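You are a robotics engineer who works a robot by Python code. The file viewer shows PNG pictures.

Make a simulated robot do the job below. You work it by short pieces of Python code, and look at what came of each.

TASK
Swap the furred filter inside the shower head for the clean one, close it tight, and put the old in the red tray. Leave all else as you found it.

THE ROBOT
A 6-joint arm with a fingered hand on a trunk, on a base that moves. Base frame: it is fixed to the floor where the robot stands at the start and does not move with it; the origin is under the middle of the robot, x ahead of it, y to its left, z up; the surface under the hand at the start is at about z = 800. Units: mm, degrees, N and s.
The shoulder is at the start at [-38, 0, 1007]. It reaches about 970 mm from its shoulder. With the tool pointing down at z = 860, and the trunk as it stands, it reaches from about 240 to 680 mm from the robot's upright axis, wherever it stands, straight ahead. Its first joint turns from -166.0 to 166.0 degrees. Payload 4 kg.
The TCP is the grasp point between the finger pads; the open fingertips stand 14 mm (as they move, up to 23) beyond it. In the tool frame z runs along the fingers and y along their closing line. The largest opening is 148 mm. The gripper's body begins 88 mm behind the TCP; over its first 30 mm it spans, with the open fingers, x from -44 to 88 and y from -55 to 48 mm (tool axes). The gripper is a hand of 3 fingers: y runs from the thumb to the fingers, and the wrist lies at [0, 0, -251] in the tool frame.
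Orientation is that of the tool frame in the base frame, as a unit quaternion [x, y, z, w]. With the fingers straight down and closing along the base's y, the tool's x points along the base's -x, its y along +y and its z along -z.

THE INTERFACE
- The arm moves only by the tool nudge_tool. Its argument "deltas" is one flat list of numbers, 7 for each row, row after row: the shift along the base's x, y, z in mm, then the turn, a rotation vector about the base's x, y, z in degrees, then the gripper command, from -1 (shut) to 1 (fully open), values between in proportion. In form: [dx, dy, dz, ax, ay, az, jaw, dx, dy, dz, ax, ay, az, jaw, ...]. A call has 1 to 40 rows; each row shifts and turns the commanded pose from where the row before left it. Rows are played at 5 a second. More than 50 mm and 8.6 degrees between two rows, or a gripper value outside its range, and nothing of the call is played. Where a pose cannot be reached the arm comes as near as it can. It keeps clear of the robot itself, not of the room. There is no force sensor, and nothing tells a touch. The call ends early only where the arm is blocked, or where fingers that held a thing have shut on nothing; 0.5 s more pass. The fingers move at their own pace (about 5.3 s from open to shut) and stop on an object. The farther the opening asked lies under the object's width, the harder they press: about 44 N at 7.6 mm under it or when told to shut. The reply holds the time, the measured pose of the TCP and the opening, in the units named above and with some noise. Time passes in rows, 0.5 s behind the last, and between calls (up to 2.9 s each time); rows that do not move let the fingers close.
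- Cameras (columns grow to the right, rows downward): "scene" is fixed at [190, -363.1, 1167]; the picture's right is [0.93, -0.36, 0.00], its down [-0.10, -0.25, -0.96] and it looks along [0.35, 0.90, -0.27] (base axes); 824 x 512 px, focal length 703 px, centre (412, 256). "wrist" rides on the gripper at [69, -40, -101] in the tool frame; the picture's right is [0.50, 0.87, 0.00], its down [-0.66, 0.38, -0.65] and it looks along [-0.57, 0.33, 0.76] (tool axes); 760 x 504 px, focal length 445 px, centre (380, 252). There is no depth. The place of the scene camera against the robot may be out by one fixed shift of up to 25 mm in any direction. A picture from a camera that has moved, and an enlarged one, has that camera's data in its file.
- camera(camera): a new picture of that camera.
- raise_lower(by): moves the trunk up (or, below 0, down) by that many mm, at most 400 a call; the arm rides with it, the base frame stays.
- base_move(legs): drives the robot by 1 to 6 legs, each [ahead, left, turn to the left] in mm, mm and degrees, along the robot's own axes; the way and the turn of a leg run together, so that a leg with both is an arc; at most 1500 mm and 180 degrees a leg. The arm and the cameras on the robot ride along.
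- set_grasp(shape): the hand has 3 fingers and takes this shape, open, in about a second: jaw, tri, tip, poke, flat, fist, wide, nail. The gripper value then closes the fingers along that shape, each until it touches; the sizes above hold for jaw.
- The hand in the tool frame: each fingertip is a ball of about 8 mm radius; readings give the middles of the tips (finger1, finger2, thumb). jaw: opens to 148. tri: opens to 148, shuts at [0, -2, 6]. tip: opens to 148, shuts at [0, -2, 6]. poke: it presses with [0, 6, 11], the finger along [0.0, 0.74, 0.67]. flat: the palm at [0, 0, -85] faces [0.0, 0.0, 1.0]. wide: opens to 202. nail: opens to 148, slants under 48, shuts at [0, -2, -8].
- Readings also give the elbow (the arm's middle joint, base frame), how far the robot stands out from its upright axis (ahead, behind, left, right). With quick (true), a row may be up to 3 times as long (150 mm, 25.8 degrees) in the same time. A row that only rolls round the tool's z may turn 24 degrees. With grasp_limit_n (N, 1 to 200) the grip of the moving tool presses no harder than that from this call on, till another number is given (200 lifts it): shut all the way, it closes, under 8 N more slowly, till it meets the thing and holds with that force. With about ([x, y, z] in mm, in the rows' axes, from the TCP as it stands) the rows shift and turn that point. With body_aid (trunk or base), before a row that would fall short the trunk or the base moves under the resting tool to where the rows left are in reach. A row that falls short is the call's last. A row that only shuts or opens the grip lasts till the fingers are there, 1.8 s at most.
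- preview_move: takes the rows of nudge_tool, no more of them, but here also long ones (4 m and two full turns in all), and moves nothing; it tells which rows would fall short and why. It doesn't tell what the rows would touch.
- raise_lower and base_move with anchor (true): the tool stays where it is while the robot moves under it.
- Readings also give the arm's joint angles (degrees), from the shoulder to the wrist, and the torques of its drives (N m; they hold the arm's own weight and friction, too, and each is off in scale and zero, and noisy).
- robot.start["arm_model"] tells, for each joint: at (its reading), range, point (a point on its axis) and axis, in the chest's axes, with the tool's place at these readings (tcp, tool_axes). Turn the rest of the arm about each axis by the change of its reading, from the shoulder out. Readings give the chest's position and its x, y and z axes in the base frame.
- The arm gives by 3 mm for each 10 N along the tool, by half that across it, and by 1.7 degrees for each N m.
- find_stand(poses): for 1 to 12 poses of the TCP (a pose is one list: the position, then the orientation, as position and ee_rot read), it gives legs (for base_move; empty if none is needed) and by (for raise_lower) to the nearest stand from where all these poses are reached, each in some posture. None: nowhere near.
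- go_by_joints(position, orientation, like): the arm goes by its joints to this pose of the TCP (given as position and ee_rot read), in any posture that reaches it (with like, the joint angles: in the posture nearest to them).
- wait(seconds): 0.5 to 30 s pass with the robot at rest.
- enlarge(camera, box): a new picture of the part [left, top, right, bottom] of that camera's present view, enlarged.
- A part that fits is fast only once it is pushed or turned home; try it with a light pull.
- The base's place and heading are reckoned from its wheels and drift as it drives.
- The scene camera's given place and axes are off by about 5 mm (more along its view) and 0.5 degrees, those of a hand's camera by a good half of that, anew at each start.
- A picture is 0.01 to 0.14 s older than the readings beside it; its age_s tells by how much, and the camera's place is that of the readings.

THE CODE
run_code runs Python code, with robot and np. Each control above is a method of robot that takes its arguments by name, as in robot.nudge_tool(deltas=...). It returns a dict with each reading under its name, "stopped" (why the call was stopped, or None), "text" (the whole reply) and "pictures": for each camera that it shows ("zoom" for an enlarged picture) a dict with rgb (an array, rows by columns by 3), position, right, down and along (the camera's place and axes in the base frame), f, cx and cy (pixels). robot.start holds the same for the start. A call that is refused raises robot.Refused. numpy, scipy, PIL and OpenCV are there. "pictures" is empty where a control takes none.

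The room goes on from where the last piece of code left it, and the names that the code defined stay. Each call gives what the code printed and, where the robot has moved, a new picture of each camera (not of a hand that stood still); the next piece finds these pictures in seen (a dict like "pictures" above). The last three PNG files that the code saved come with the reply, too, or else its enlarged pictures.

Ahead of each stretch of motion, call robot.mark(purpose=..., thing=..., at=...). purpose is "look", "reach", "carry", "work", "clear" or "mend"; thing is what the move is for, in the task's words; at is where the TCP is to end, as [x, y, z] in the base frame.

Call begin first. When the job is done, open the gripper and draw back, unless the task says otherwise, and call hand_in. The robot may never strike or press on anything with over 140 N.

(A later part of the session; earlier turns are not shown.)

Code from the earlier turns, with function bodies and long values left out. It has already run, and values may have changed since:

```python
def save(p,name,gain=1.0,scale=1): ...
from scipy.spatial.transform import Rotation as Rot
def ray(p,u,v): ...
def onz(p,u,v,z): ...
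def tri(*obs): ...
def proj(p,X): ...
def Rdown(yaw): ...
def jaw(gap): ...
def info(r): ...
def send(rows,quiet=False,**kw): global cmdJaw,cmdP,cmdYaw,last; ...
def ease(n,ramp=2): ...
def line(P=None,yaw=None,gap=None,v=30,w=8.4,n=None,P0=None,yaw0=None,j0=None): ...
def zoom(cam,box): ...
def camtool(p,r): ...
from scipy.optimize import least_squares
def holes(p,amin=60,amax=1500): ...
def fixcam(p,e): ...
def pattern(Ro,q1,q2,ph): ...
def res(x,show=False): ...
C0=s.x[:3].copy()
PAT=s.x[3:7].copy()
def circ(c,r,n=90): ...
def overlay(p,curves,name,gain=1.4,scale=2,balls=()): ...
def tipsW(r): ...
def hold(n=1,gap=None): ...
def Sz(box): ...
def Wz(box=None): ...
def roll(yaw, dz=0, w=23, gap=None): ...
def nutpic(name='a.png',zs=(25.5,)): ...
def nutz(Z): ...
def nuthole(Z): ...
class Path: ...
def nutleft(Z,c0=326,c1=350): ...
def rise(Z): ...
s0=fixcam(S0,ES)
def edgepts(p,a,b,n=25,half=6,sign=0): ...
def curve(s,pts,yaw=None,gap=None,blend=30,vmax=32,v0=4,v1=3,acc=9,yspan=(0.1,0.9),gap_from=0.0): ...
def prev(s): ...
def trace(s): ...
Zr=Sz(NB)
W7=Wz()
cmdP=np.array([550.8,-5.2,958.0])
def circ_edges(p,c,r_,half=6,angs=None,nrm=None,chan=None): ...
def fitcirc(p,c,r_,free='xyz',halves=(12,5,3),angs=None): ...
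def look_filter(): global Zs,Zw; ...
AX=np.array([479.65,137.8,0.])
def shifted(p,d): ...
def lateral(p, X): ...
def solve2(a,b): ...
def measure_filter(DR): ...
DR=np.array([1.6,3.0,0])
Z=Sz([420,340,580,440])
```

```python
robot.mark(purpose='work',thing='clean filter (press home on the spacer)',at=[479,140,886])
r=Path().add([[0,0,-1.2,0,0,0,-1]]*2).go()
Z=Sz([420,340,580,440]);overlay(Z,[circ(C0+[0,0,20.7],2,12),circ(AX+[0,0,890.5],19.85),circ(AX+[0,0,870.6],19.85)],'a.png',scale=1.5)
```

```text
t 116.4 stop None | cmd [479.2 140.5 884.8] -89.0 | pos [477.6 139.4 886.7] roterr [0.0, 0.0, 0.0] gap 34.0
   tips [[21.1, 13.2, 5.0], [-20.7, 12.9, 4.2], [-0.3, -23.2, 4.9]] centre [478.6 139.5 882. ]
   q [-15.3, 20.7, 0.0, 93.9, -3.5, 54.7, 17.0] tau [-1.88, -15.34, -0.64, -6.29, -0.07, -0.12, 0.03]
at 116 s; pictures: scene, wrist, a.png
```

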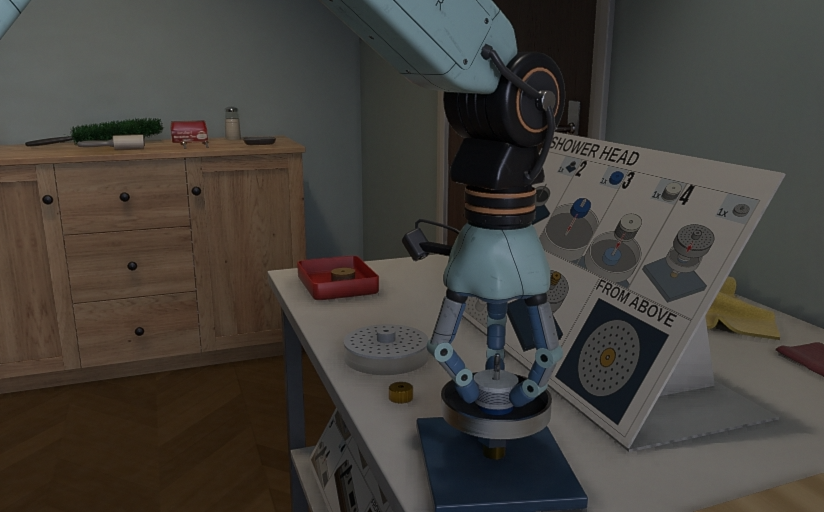

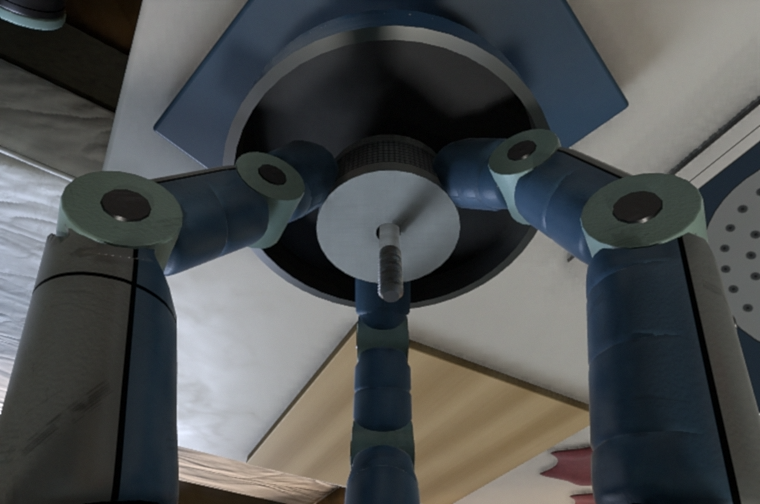

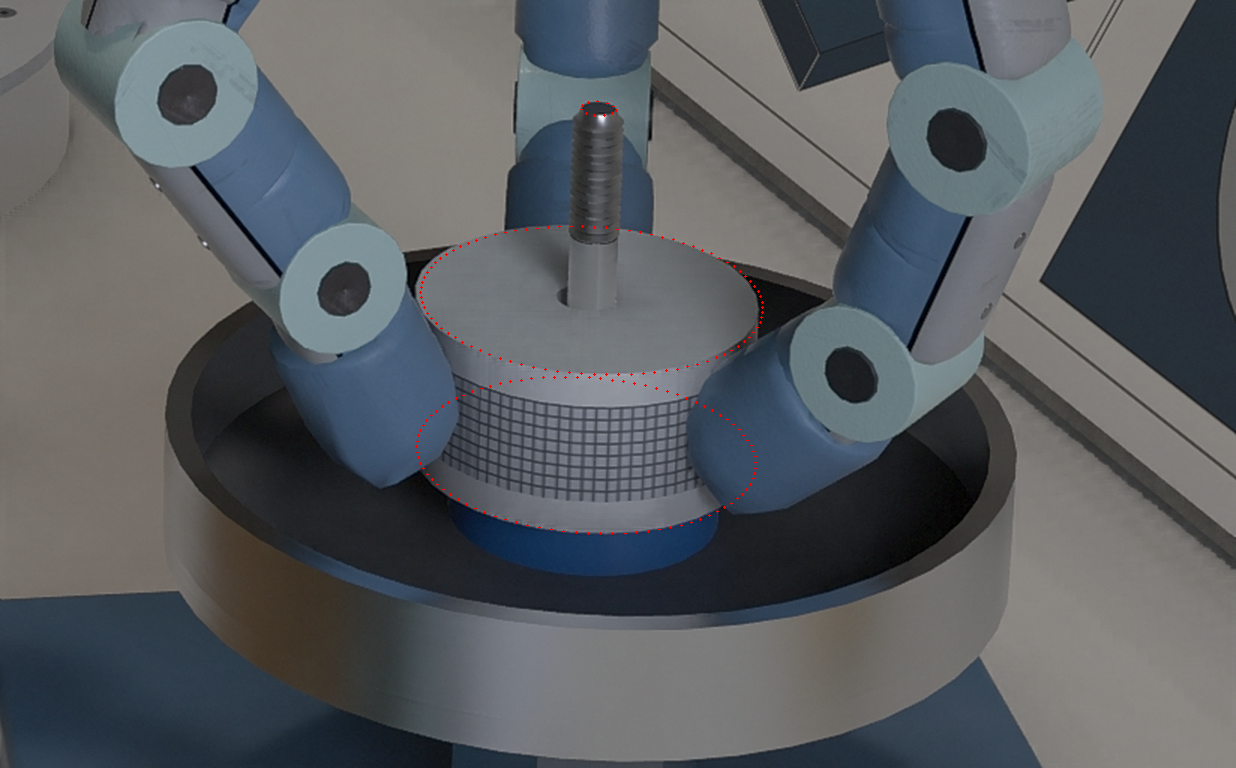

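```python
robot.mark(purpose='clear',thing='clean filter',at=[479.5,140.3,945])
r=Path().grip(50).go()
assert r['finger_gap']>45
robot.mark(purpose='reach',thing='face plate',at=[469,414.5,820])
r=Path().curve([[479.8,140.5,952],[469.5,414.5,940],[469.5,414.5,852]],gap=124,blend=[22,60],acc=6,vmax=30,gap_from=0.08).go()
def platepose(p,c0,show=None,amin=25,amax=1500):
    h=holes(p,amin,amax)
    X=np.array([onz(p,*uv,c0[2]) for uv in h]);k=np.linalg.norm(X-c0,axis=1)<56;h=h[k];X=X[k]
    best=None
    for dx in np.arange(-6,6.1,1.):
      for dy in np.arange(-6,6.1,1.):
        for ph in np.arange(0,60,1.5):
            P=pattern(*PAT[:3],ph)[:,:2]+c0[:2]+[dx,dy];d=np.linalg.norm(X[:,None,:2]-P[None],axis=2);sc=np.minimum(d.min(1),3).sum()
            if best is None or sc<best[0]: best=(sc,dx,dy,ph,d.argmin(1),d.min(1))
    _,dx,dy,ph,ix,dm=best;k=dm<3
    def f(x): return (proj(p,x[:3]+Rot.from_rotvec([x[3],x[4],0],degrees=True).apply(pattern(*PAT[:3],x[5])[ix[k]]))-h[k]).ravel()
    s_=least_squares(f,[c0[0]+dx,c0[1]+dy,c0[2],0,0,ph],loss='soft_l1',f_scale=.5)
    print('plate',np.round(s_.x,2).tolist(),'n',k.sum(),'rms',round(s_.fun.std(),2))
    return s_.x
W12=Wz([190,0,580,259]);pp=platepose(W12,np.array([469,414.5,824.]));save(W12,'a.png',1.2)
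Z=Sz([420,340,580,440]);overlay(Z,[circ(C0+[0,0,20.7],2,12),circ(AX+[0,0,890.5],19.85),circ(AX+[0,0,870.6],19.85)],'b.png',scale=1)
```

```text
t 117.3 stop None | cmd [479.2 140.5 884.8] -89.0 | pos [478.9 138.9 882.5] roterr [-0.0, 0.16, 0.0] gap 51.0
   tips [[28.1, 16.2, 4.7], [-27.5, 16.3, 6.4], [0.3, -33.2, 5.1]] centre [478.6 139.2 877.1]
   q [-15.2, 21.1, 0.0, 93.9, -3.5, 54.4, 16.9] tau [-1.57, -17.83, -0.62, -6.73, -0.05, 0.0, 0.0]
t 121.3 stop None | cmd [469.5 414.5 852. ] -89.0 | pos [468.5 414.3 851.1] roterr [-0.0, 0.16, 0.0] gap 123.8
   tips [[61.5, 34.8, 6.1], [-60.7, 35.4, 6.3], [-0.1, -69.9, 5.4]] centre [468.6 414.5 845.2]
   q [-40.0, 43.9, 0.0, 60.8, -7.7, 66.9, 42.5] tau [-3.54, -22.3, -0.46, -7.42, -0.04, -0.06, 0.0]
plate [467.13, 414.1, 824.68, 0.04, -0.02, 14.65] n 47 rms 0.25
at 121 s; pictures: scene, wrist, a.png, b.png
```

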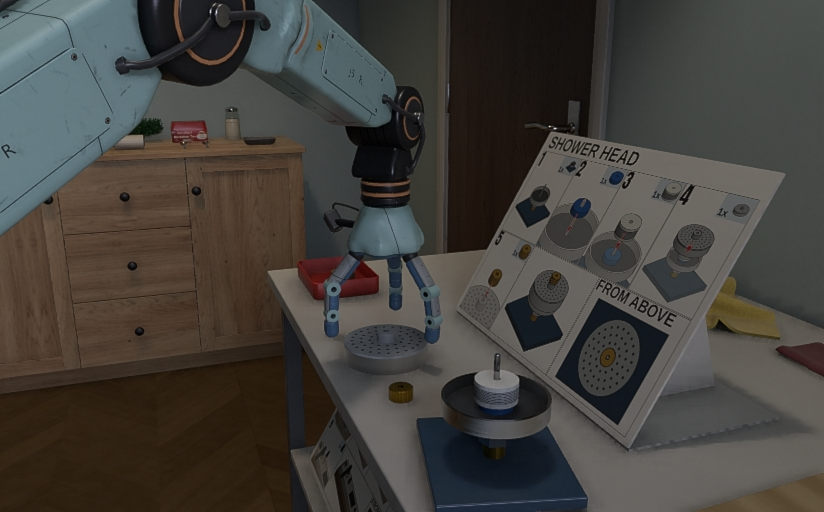

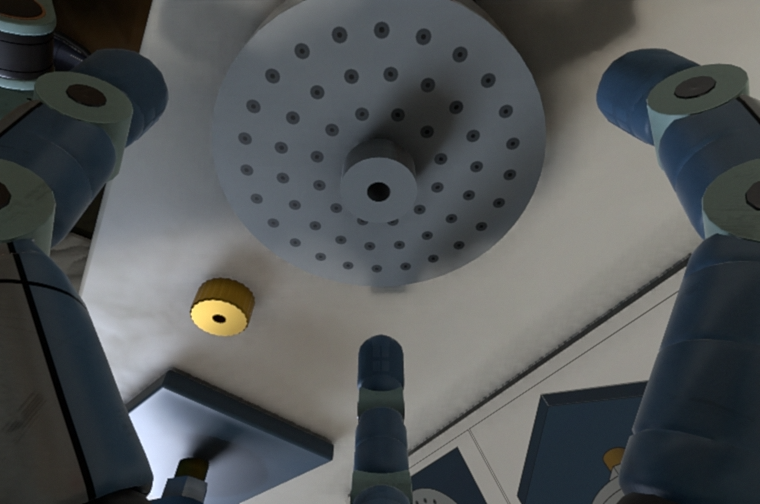

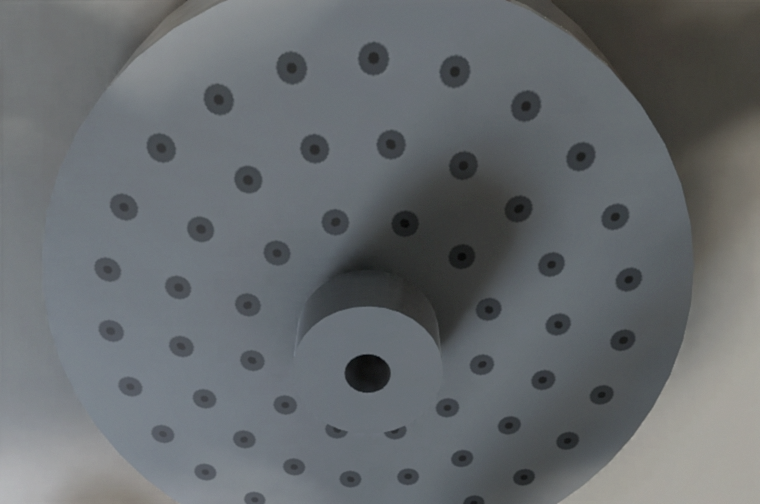

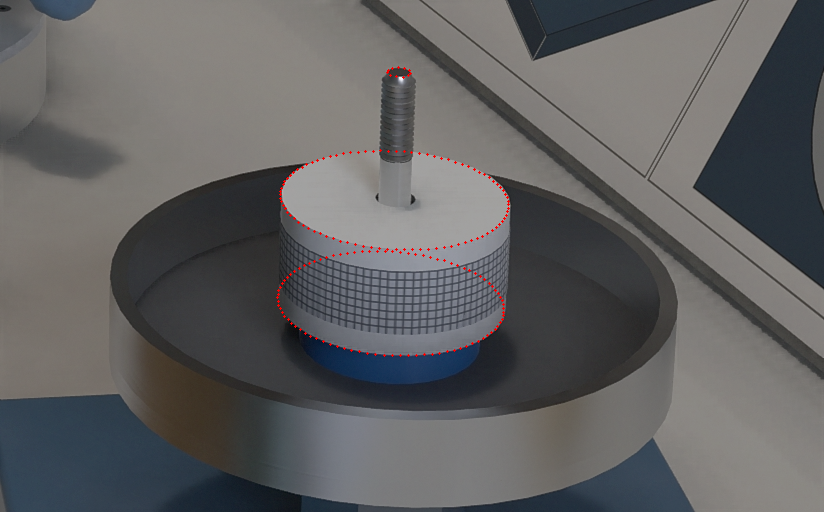

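```python
Wn=Wz([160,265,290,351]);NUT2=onz(W12,(219.5-190)*760/390,318.5*760/390,814.5);print('nut',NUT2)
r=Path().to([468.5,414.4,821.5],gap=118,v=12).grip(0).go(grasp_limit_n=15)
assert 96<r['finger_gap']<108
T=np.array(r['position']);pp=platepose(Wz([170,20,590,360]),T+[0,0,3]);print(pp[:3]-T)
robot.mark(purpose='carry',thing='face plate back onto the shower head',at=[481,140,891])
r=Path().curve([[468.5,414.4,956],[482,140.6,956],[482,140.6,922]],blend=[75,22],acc=6,v0=3,v1=2,vmax=30).go()
T=np.array(r['position'])
Wp=Wz([150,0,610,360]);pw=platepose(Wp,T+[0,0,3]);print(pw[:3]-T);save(Wp,'a.png',1.3,1.5)
Zp=Sz([425,305,570,395]);ps=platepose(Zp,AX+[0,0,pw[2]]);save(Zp,'b.png',1.5,1.5)
```

```text
nut [445.9 302.2 814.5]
t 123.7 stop None | cmd [468.5 414.4 821.5] -89.0 | pos [466.1 412.5 820.4] roterr [-0.0, 0.16, 0.0] gap 100.6
   tips [[51.3, 27.9, 6.2], [-50.2, 27.9, 5.4], [-0.2, -59.6, 6.5]] centre [464.8 412.8 814.4]
   q [-39.7, 45.6, 0.0, 62.8, -7.9, 63.3, 42.7] tau [-3.34, -22.15, -0.47, -7.37, -0.1, 0.01, 0.02]
plate [465.26, 414.21, 823.76, 0.07, -0.01, 13.78] n 48 rms 0.21
[-0.8  1.7  3.4]
t 127.8 stop None | cmd [482.  140.6 922. ] -89.0 | pos [481.2 141.  919.4] roterr [-0.0, 0.16, 0.0] gap 100.6
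   tips [[49.7, 28.3, 6.2], [-49.6, 29.0, 5.7], [-0.2, -59.6, 6.5]] centre [480.4 141.  913.3]
   q [-15.5, 18.9, 0.0, 90.7, -3.4, 59.7, 16.9] tau [-1.86, -17.8, -0.51, -7.09, -0.06, 0.0, 0.01]
plate [479.97, 142.38, 924.29, 0.23, 0.1, 13.98] n 48 rms 0.23
[-1.2  1.4  4.9]
plate [479.61, 139.79, 924.15, 0.19, 0.08, 13.53] n 47 rms 0.25
at 128 s; pictures: scene, wrist, a.png, b.png
```

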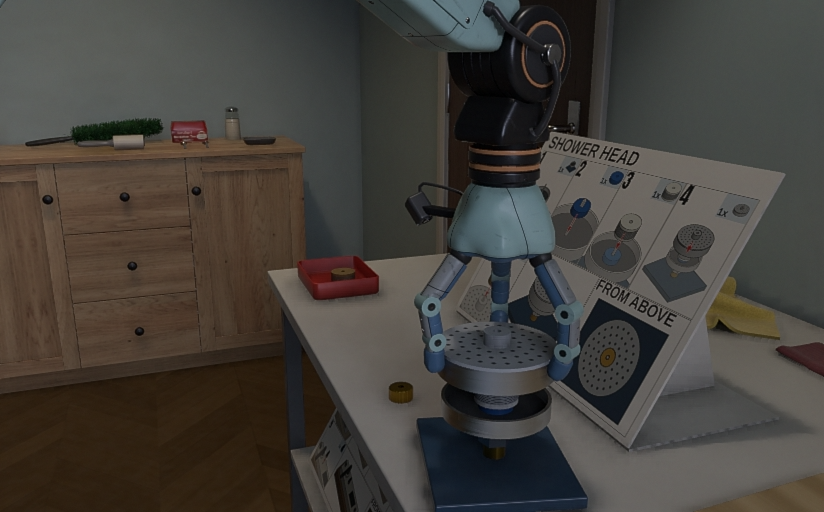

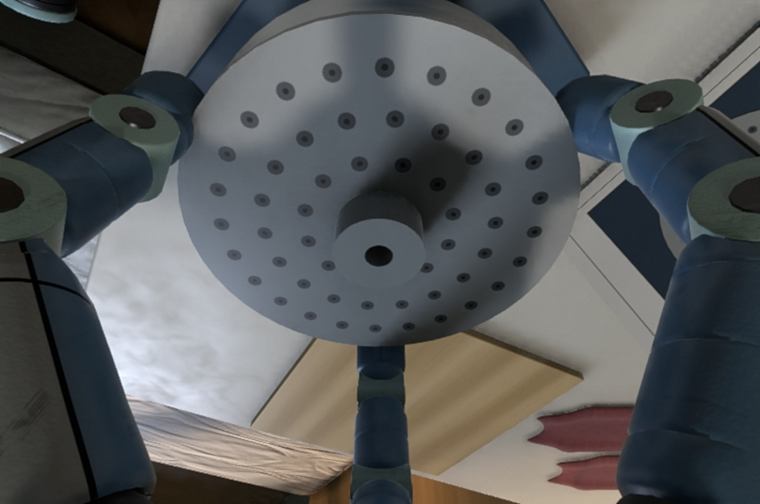

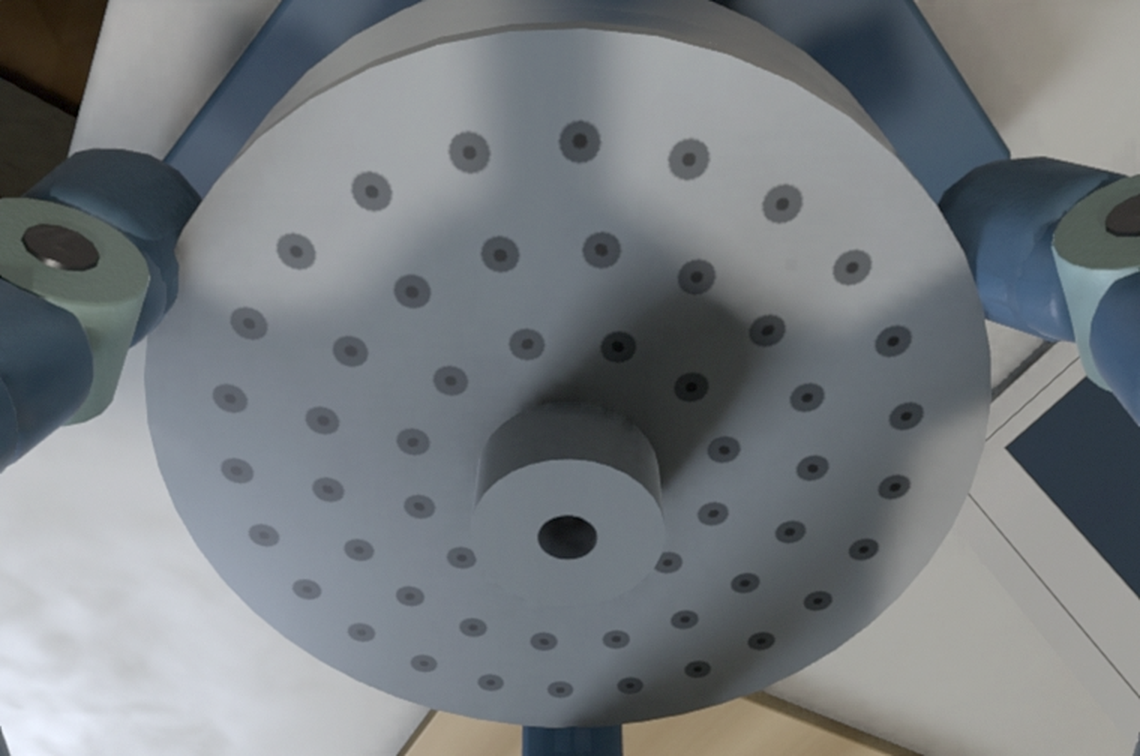

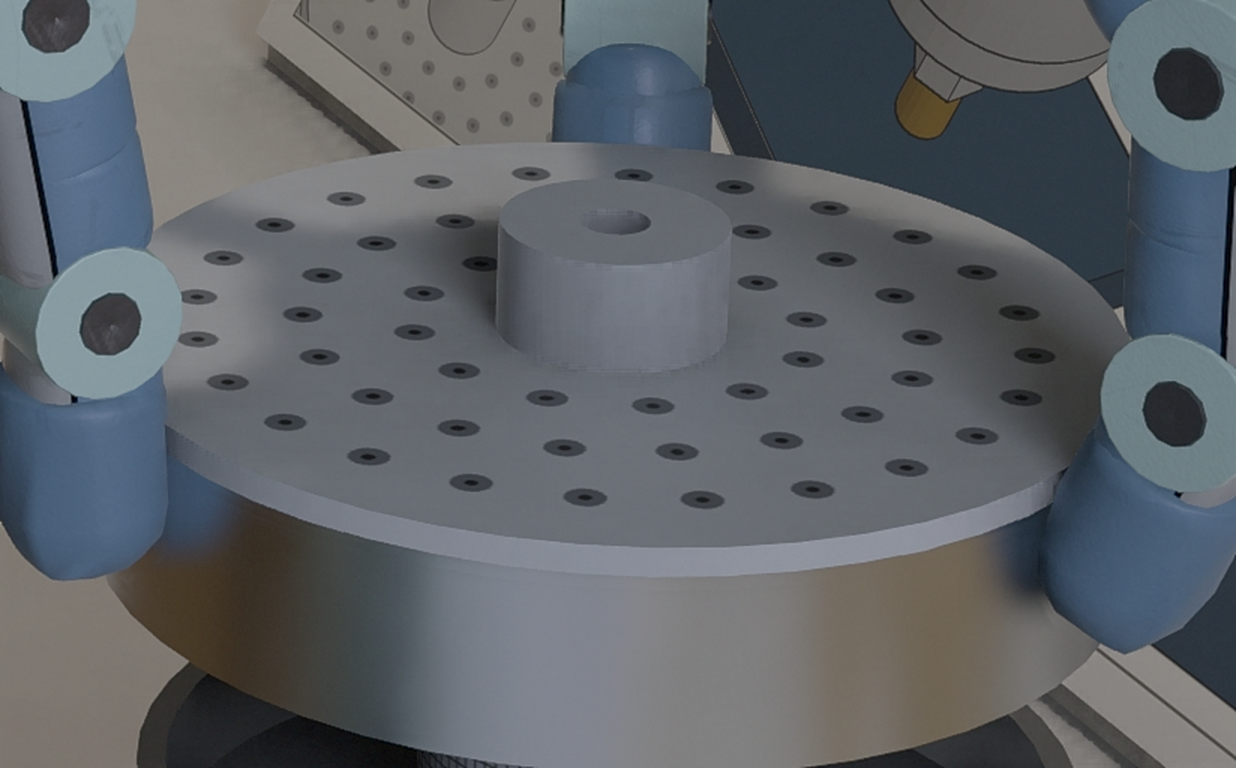

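```python
p7=platepose(W7,C0,amin=15);w7=shifted(W7,C0-p7[:3])
def edgeline(p,a,b,z=813.5,half=5):
    e=edgepts(p,a,b,n=20,half=half);X=np.array([onz(p,*uv,z) for uv in e])[:,:2];c=X.mean(0);u=np.linalg.svd(X-c)[2][0]
    return c,u,np.std((X-c)@[-u[1],u[0]])
La=edgeline(w7,(183,87),(238,7));Lb=edgeline(w7,(554,6),(589,59));print(La,Lb,np.degrees(np.arctan2(La[1][1],La[1][0])),np.degrees(np.arctan2(Lb[1][1],Lb[1][0])))
def nrm(L):
    n=np.array([-L[1][1],L[1][0]]);return n*np.sign((L[0]-AX[:2])@n)
da=(La[0]-C0[:2])@nrm(La);db=(Lb[0]-C0[:2])@nrm(Lb);print('edge distances',da,db)
Ma=edgeline(Wp,(175/1.5,150/1.5),(282/1.5,10/1.5));Mb=edgeline(Wp,(922/1.5,10/1.5),(1002/1.5,140/1.5));print(Ma,Mb,np.degrees(np.arctan2(Ma[1][1],Ma[1][0])),np.degrees(np.arctan2(Mb[1][1],Mb[1][0])))
axis=np.linalg.solve(np.array([nrm(Ma),nrm(Mb)]),[Ma[0]@nrm(Ma)-da,Mb[0]@nrm(Mb)-db]);print('axis',axis,'plate offset',np.round(pw[:2]-axis,2).tolist())
platepose(Zr,C0);platepose(Sz([435,315,560,385]),AX+[0,0,924.2],amax=2500);
```

```text
plate [480.53, 137.51, 893.65, -0.01, -0.05, 14.3] n 51 rms 0.19
(array([405.5, 112.6]), array([0.3, 1. ]), np.float64(0.035815047064940195)) (array([541.5, 197.3]), array([ 1. , -0.3]), np.float64(0.016088747652340835)) 73.96415051734584 -15.845278355995788
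edge distances 64.33436275734334 74.2275006513363
(array([408.2, 122.4]), array([0.3, 1. ]), np.float64(0.027939965659393575)) (array([539.9, 201.1]), array([ 1. , -0.3]), np.float64(0.015717210952999213)) 74.42657587346514 -15.43600128420213
axis [480.1 140.6] plate offset [-0.1, 1.81]
plate [479.61, 137.69, 893.71, 0.0, -0.0, 14.25] n 41 rms 0.2
plate [479.61, 139.8, 924.15, 0.18, 0.08, 13.52] n 48 rms 0.27
at 128 s; pictures: 167_zoom.png
```

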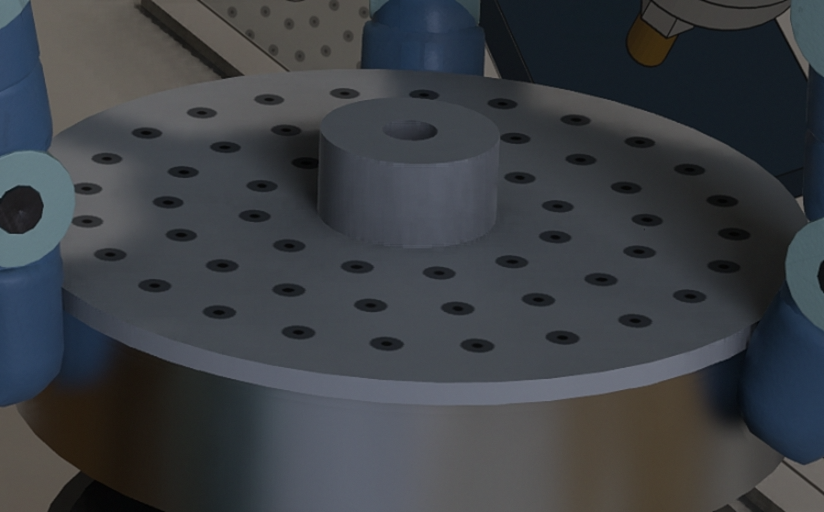

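```python
def plate_scene(z):
    u,v=proj(s0,AX+[0,0,z]);Z=Sz([u-66,v-41,u+66,v+41]);x=platepose(Z,AX+[0,0,z],amax=2500);print('  offset',np.round(x[:3]-C0,2).tolist());return x,Z
r=Path().add([[0,-1.3,-2,0,0,0,-1],[0,-0.7,-2,0,0,0,-1]]).go()
ps,Zp=plate_scene(920.2)
```

```text
t 128.7 stop None | cmd [482.  138.6 918. ] -89.0 | pos [481.2 139.1 917.1] roterr [-0.0, 0.16, 0.0] gap 100.7
   tips [[49.7, 28.3, 6.2], [-49.6, 29.0, 5.7], [-0.2, -59.6, 6.5]] centre [480.4 139.1 911. ]
   q [-15.3, 19.0, 0.0, 91.2, -3.3, 59.1, 16.7] tau [-1.97, -17.23, -0.66, -7.19, -0.1, -0.08, 0.02]
plate [479.28, 137.6, 920.47, 0.21, 0.01, 13.59] n 49 rms 0.26
  offset [-0.34, -0.07, 26.66]
at 129 s; pictures: scene, wrist, 169_zoom.png
```

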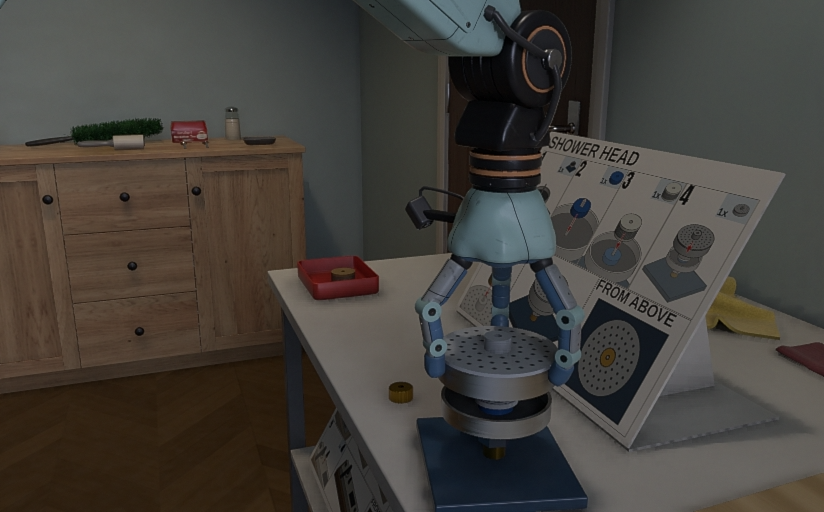

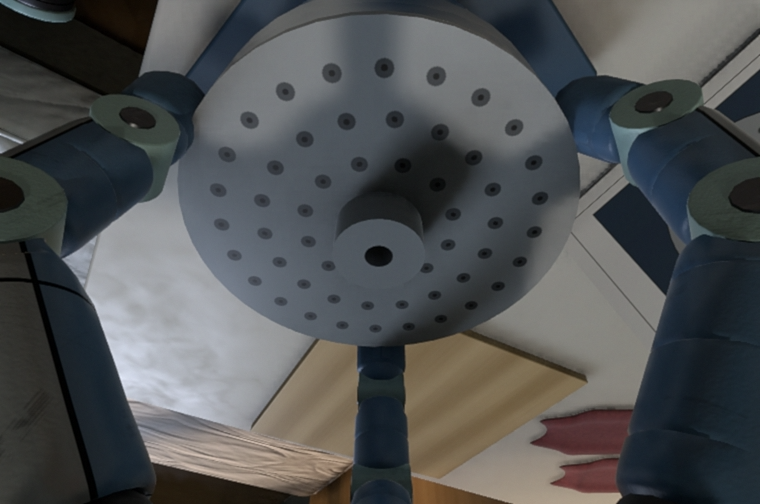

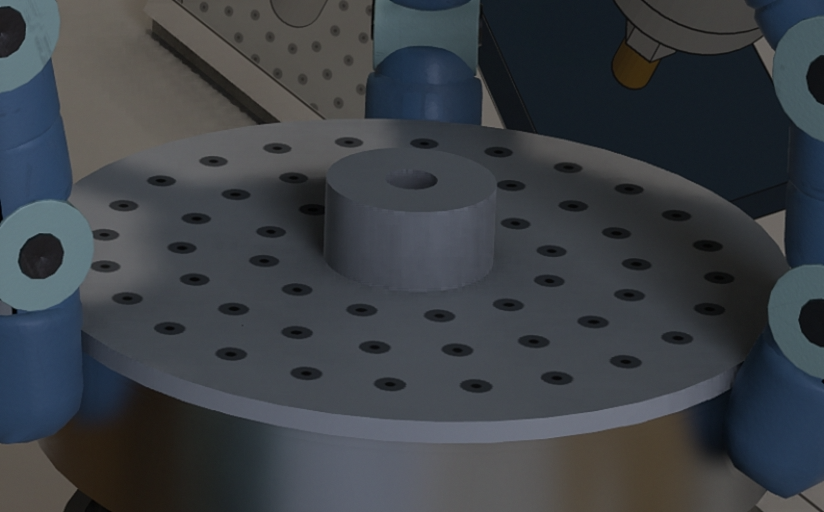

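```python
r=Path().add([[0.3,0,-1.5,0,0,0,-1],[0,0,-2,0,0,0,-1],[0,0,-2,0,0,0,-1],[0,0,-2.5,0,0,0,-1]]).go()
ps,Zp=plate_scene(912.5)
if ps[2]<913.6 and np.hypot(ps[3],ps[4])<1:
    dz=ps[2]-893.8+1.2;e=C0[:2]-ps[:2]
    k=np.array([3,4,4,3,2.5,2,1.5]);k=k/k.sum()
    r=Path().add([[e[0]*.5*(i==0),e[1]*.5*(i==0),-dz*x,0,0,0,-1] for i,x in enumerate(k)]).go()
    ps,Zp=plate_scene(894)
Z=Sz([400,320,600,445]);overlay(Z,[circ(C0+[0,0,20.7],2,12),pattern(*PAT)+C0,circ(C0+[0,0,-24],53.5)],'a.png',scale=1.3)
```

```text
t 129.8 stop None | cmd [482.3 138.6 910. ] -89.0 | pos [481.6 138.  909.3] roterr [-0.0, 0.16, 0.0] gap 101.1
   tips [[49.6, 29.9, 6.3], [-51.1, 29.3, 5.4], [-0.2, -58.8, 5.9]] centre [481.7 137.4 903.4]
   q [-15.2, 19.6, 0.0, 91.7, -3.4, 58.1, 16.6] tau [-1.52, -17.79, -0.44, -7.17, -0.14, -0.01, -0.02]
plate [480.02, 136.8, 912.86, 0.25, 0.05, 13.43] n 49 rms 0.25
  offset [0.4, -0.87, 19.04]
t 131.5 stop None | cmd [482.1 139.  889.7] -89.0 | pos [480.5 140.9 891. ] roterr [-0.0, 0.16, 0.0] gap 100.8
   tips [[49.6, 29.9, 6.3], [-51.7, 29.8, 6.3], [-0.2, -58.8, 5.9]] centre [480.8 140.1 884.8]
   q [-15.1, 20.8, 0.0, 93.1, -3.5, 55.4, 16.8] tau [-1.98, -17.56, -0.53, -6.53, -0.06, -0.05, 0.03]
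plate [479.37, 137.05, 893.88, 0.19, 0.0, 13.47] n 48 rms 0.25
  offset [-0.25, -0.61, 0.07]
at 132 s; pictures: scene, wrist, a.png
```

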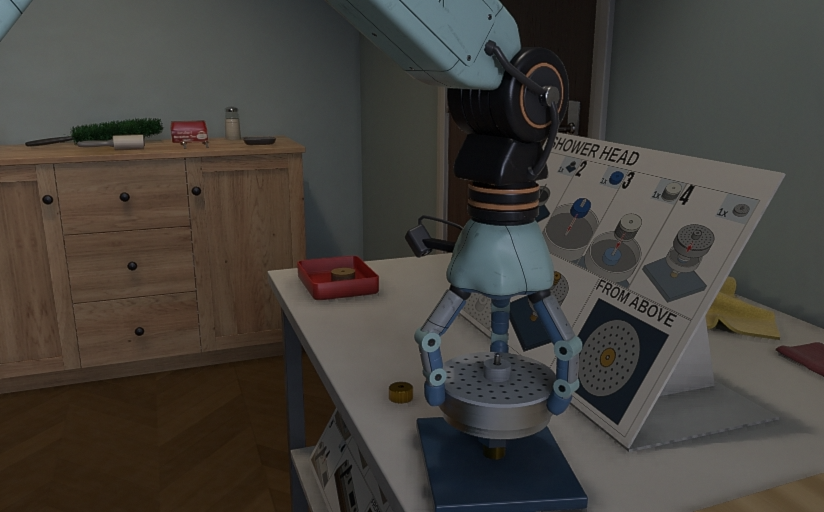

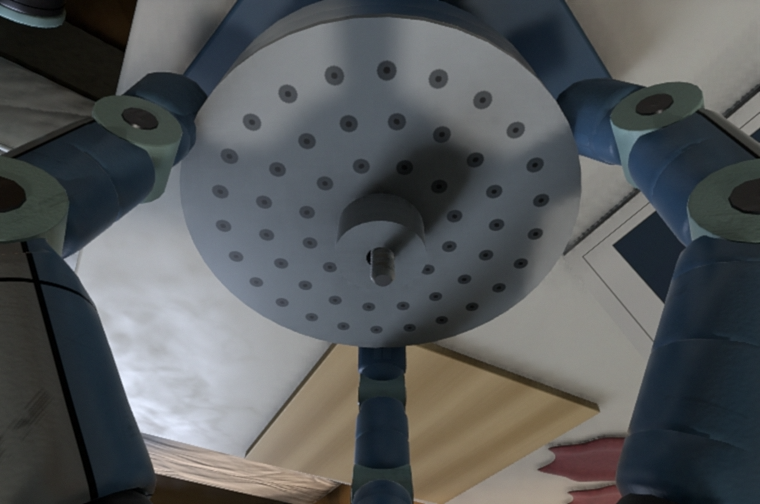

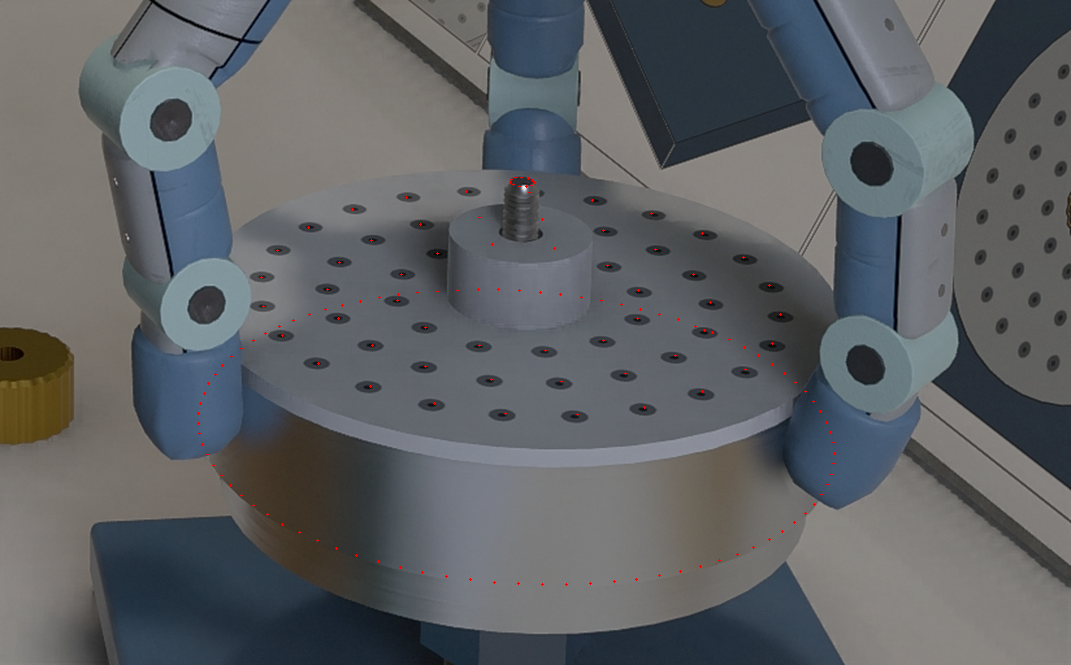

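```python
robot.mark(purpose='clear',thing='face plate',at=[482,139,948])
r=Path().grip(118).go()
assert r['finger_gap']>112
robot.mark(purpose='reach',thing='brass nut',at=[447.5,302.6,815])
p=Path().curve([[482,139,952],[448.3,302.6,948],[448.3,302.6,842]],yaw=0,gap=44,blend=[18,50],acc=5,vmax=26,gap_from=0.17).trace()
r=p.go()
ps,Zp=plate_scene(894)
Wn=Wz([290,110,470,229]);save(Wn,'a.png',1.4,1.5)
```

```text
t 132.7 stop None | cmd [482.1 139.  889.7] -89.0 | pos [482.1 138.7 889.1] roterr [-0.0, 0.16, 0.0] gap 119.0
   tips [[58.4, 34.0, 6.0], [-57.4, 34.4, 5.9], [-0.2, -66.7, 6.1]] centre [482.6 139.  883.1]
   q [-15.1, 20.8, 0.0, 93.2, -3.5, 55.3, 16.8] tau [-1.53, -17.55, -0.63, -6.86, -0.05, 0.02, -0.04]
[[482.1 139.  896.2 -89.  118. ]
 [482.1 139.  907.6 -86.2 118. ]
 [482.  139.  923.9 -79.2 118. ]
 [481.5 141.4 944.7 -72.3  44. ]
 [476.9 163.8 951.4 -65.3  44. ]
 [471.7 189.  950.8 -58.4  44. ]
 [466.5 214.2 950.2 -51.4  44. ]
 [461.3 239.4 949.5 -44.5  44. ]
 [456.2 264.5 948.2 -37.5  44. ]
 [451.4 287.5 938.4 -30.6  44. ]
 [448.8 300.4 916.9 -23.6  44. ]
 [448.3 302.6 892.5 -16.7  44. ]
 [448.3 302.6 872.5  -9.7  44. ]
 [448.3 302.6 857.5  -2.8  44. ]
 [448.3 302.6 847.3   0.   44. ]
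 [448.3 302.6 842.    0.   44. ]]
t 136.3 stop None | cmd [448.3 302.6 842. ] 0.0 | pos [447.9 304.1 841.8] roterr [0.0, 0.11, 0.0] gap 44.3
   tips [[25.6, 15.1, 6.3], [-26.0, 15.5, 6.2], [0.1, -30.5, 6.0]] centre [448.  304.1 835.6]
   q [-32.6, 30.7, 0.0, 86.6, -7.6, 53.6, -52.2] tau [-2.39, -19.08, -0.55, -6.62, -0.09, -0.07, -0.04]
plate [479.37, 137.08, 893.71, 0.01, 0.0, 13.48] n 49 rms 0.21
  offset [-0.25, -0.58, -0.11]
at 136 s; pictures: scene, wrist, a.png
```

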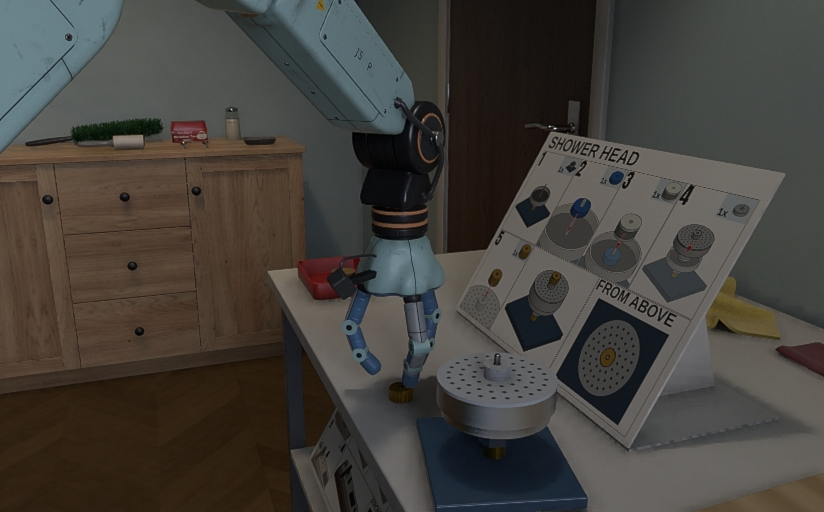

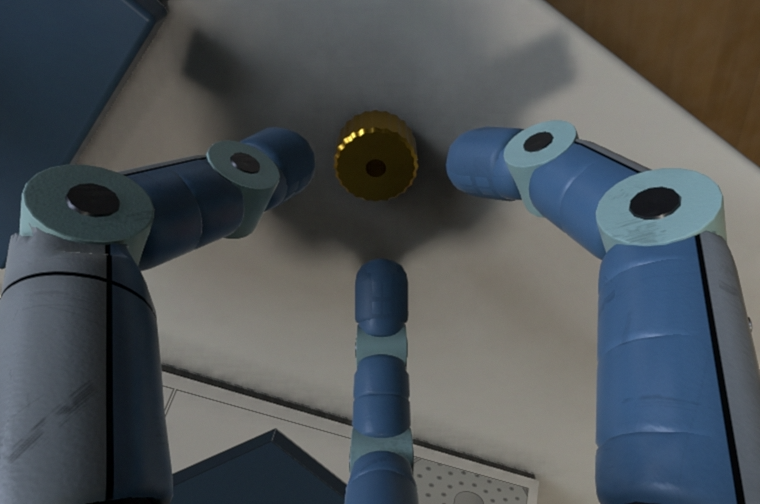

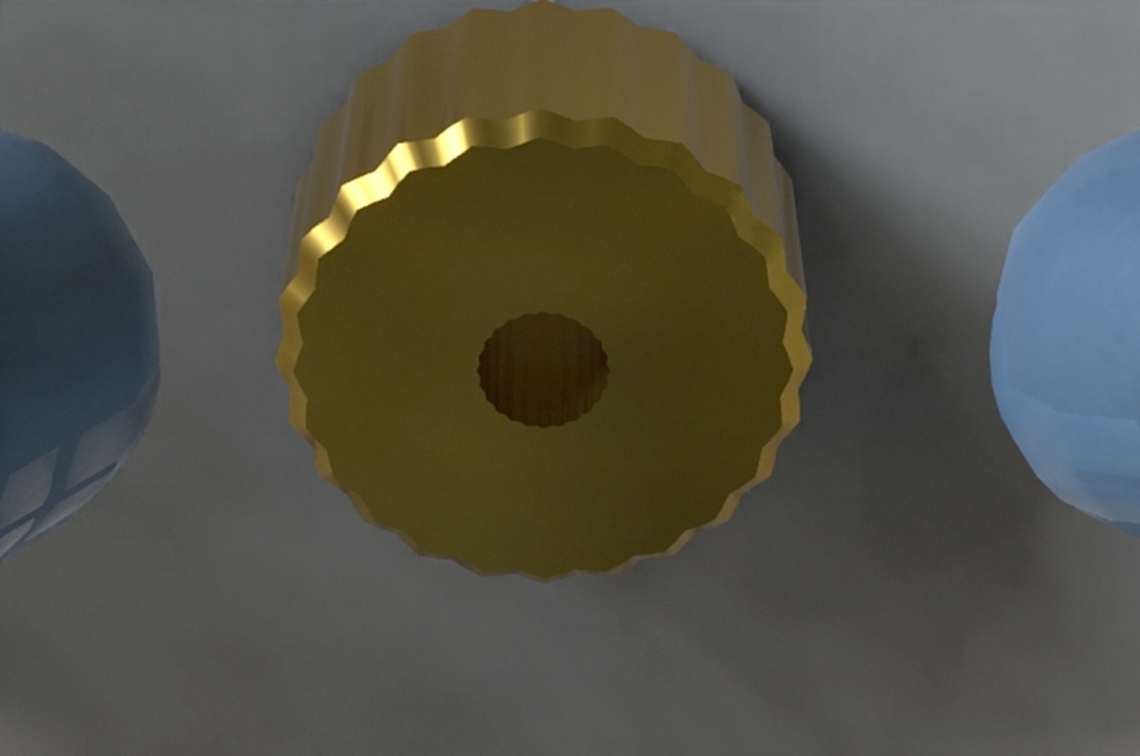

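```python
T=np.array(last['position']);n=onz(Wn,543/1.5,370/1.5,814.2);print(n,n-T)
tgt=cmdP+[1.2,-2.0,0];tgt[:2]=0.5*tgt[:2]+0.5*(cmdP+n-T)[:2];tgt[2]=815.2;print(tgt)
r=Path().to(tgt,gap=38,v=10).grip(0).go(grasp_limit_n=15)
Wn=Wz([250,130,510,302]);save(Wn,'a.png',1.4)
Z=Sz([340,350,460,425]);save(Z,'b.png',1.6)
```

```text
[447.9 301.6 814.2] [ -0.   -2.5 -27.6]
[448.9 300.3 815.2]
t 138.7 stop None | cmd [448.9 300.3 815.2] 0.0 | pos [447.7 298.8 815.3] roterr [0.0, 0.11, -0.11] gap 24.3
   tips [[16.2, 9.8, 5.2], [-16.4, 9.6, 4.3], [0.4, -17.9, 4.9]] centre [447.6 299.3 810.5]
   q [-32.0, 32.8, 0.0, 87.8, -7.8, 50.3, -52.2] tau [-2.86, -19.69, -0.55, -6.59, -0.06, -0.01, 0.0]
at 139 s; pictures: scene, wrist, a.png, b.png
```

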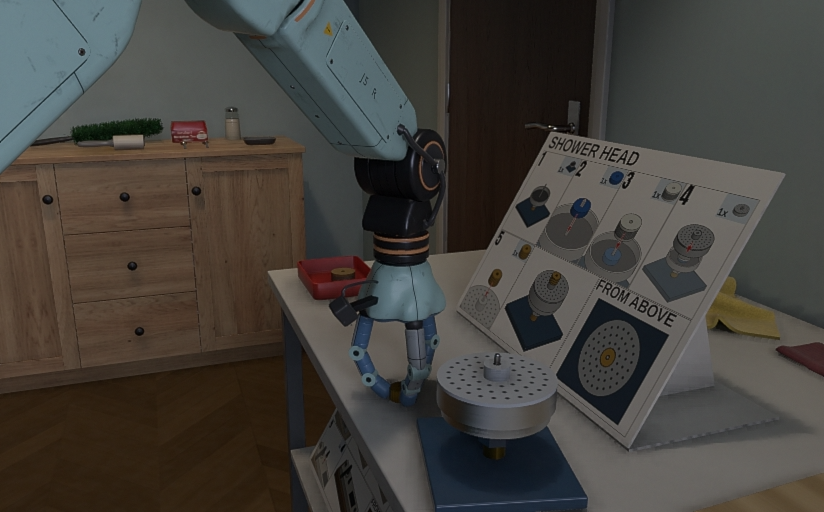

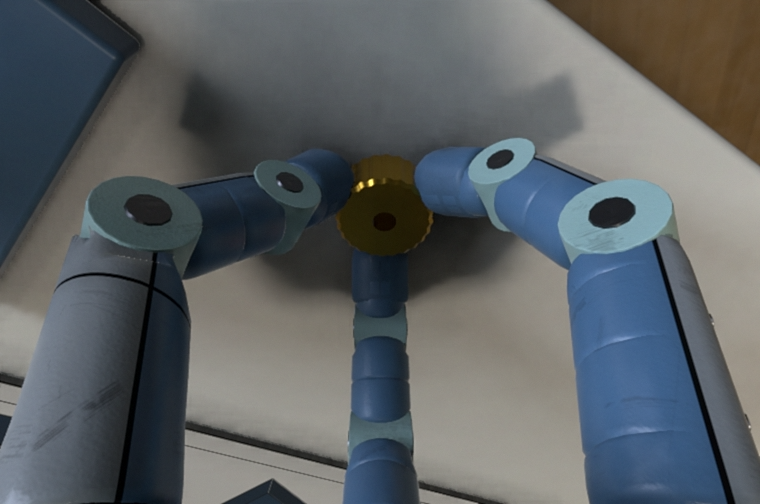

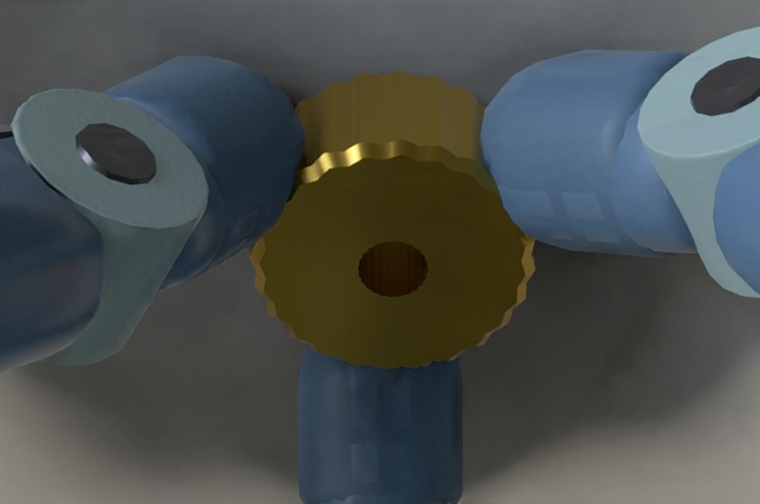

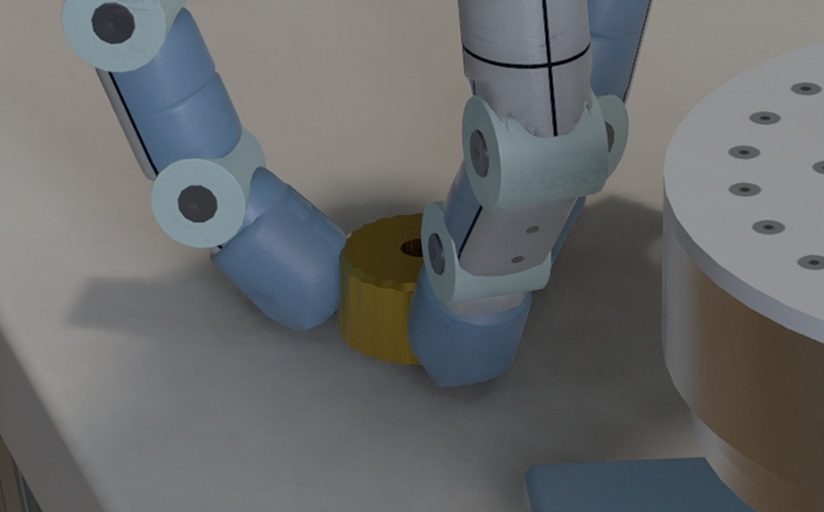

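```python
robot.mark(purpose='carry',thing='brass nut onto the rod',at=[481,139.5,925])
r=Path().curve([[cmdP[0],cmdP[1],950],[481.8,139.5,955],[481.8,139.5,935.5]],yaw=58,blend=[50,14],acc=6,v0=3,v1=2,vmax=30,yspan=(0.2,0.85)).go()
def measure_nut():
    global Wn,Zn,wn
    T=np.array(last['position'])
    Wp=Wz([170,0,590,279]);pw=platepose(Wp,np.array([480.8,139.6,893.7]))
    d=np.array([479.37,137.08,893.71])-pw[:3]
    Wn=Wz([320,170,450,256]);wn=shifted(Wn,d);Zn=Sz([455,305,545,361])
    save(Wn,'a.png',1.5,1.5);save(Zn,'b.png',1.7,1.5)
measure_nut()
```

```text
t 142.1 stop None | cmd [481.8 139.5 935.5] 58.0 | pos [483.2 138.4 933. ] roterr [-0.16, 0.04, 0.05] gap 24.3
   tips [[16.6, 10.6, 4.9], [-16.6, 8.5, 5.9], [0.4, -17.9, 4.9]] centre [482.8 138.5 927.8]
   q [-15.5, 18.2, 0.0, 89.7, -3.6, 61.5, -130.1] tau [-1.88, -17.3, -0.49, -7.14, -0.2, -0.07, 0.05]
plate [481.66, 140.53, 893.63, -0.06, -0.12, 14.1] n 29 rms 0.2
at 142 s; pictures: scene, wrist, a.png, b.png
```

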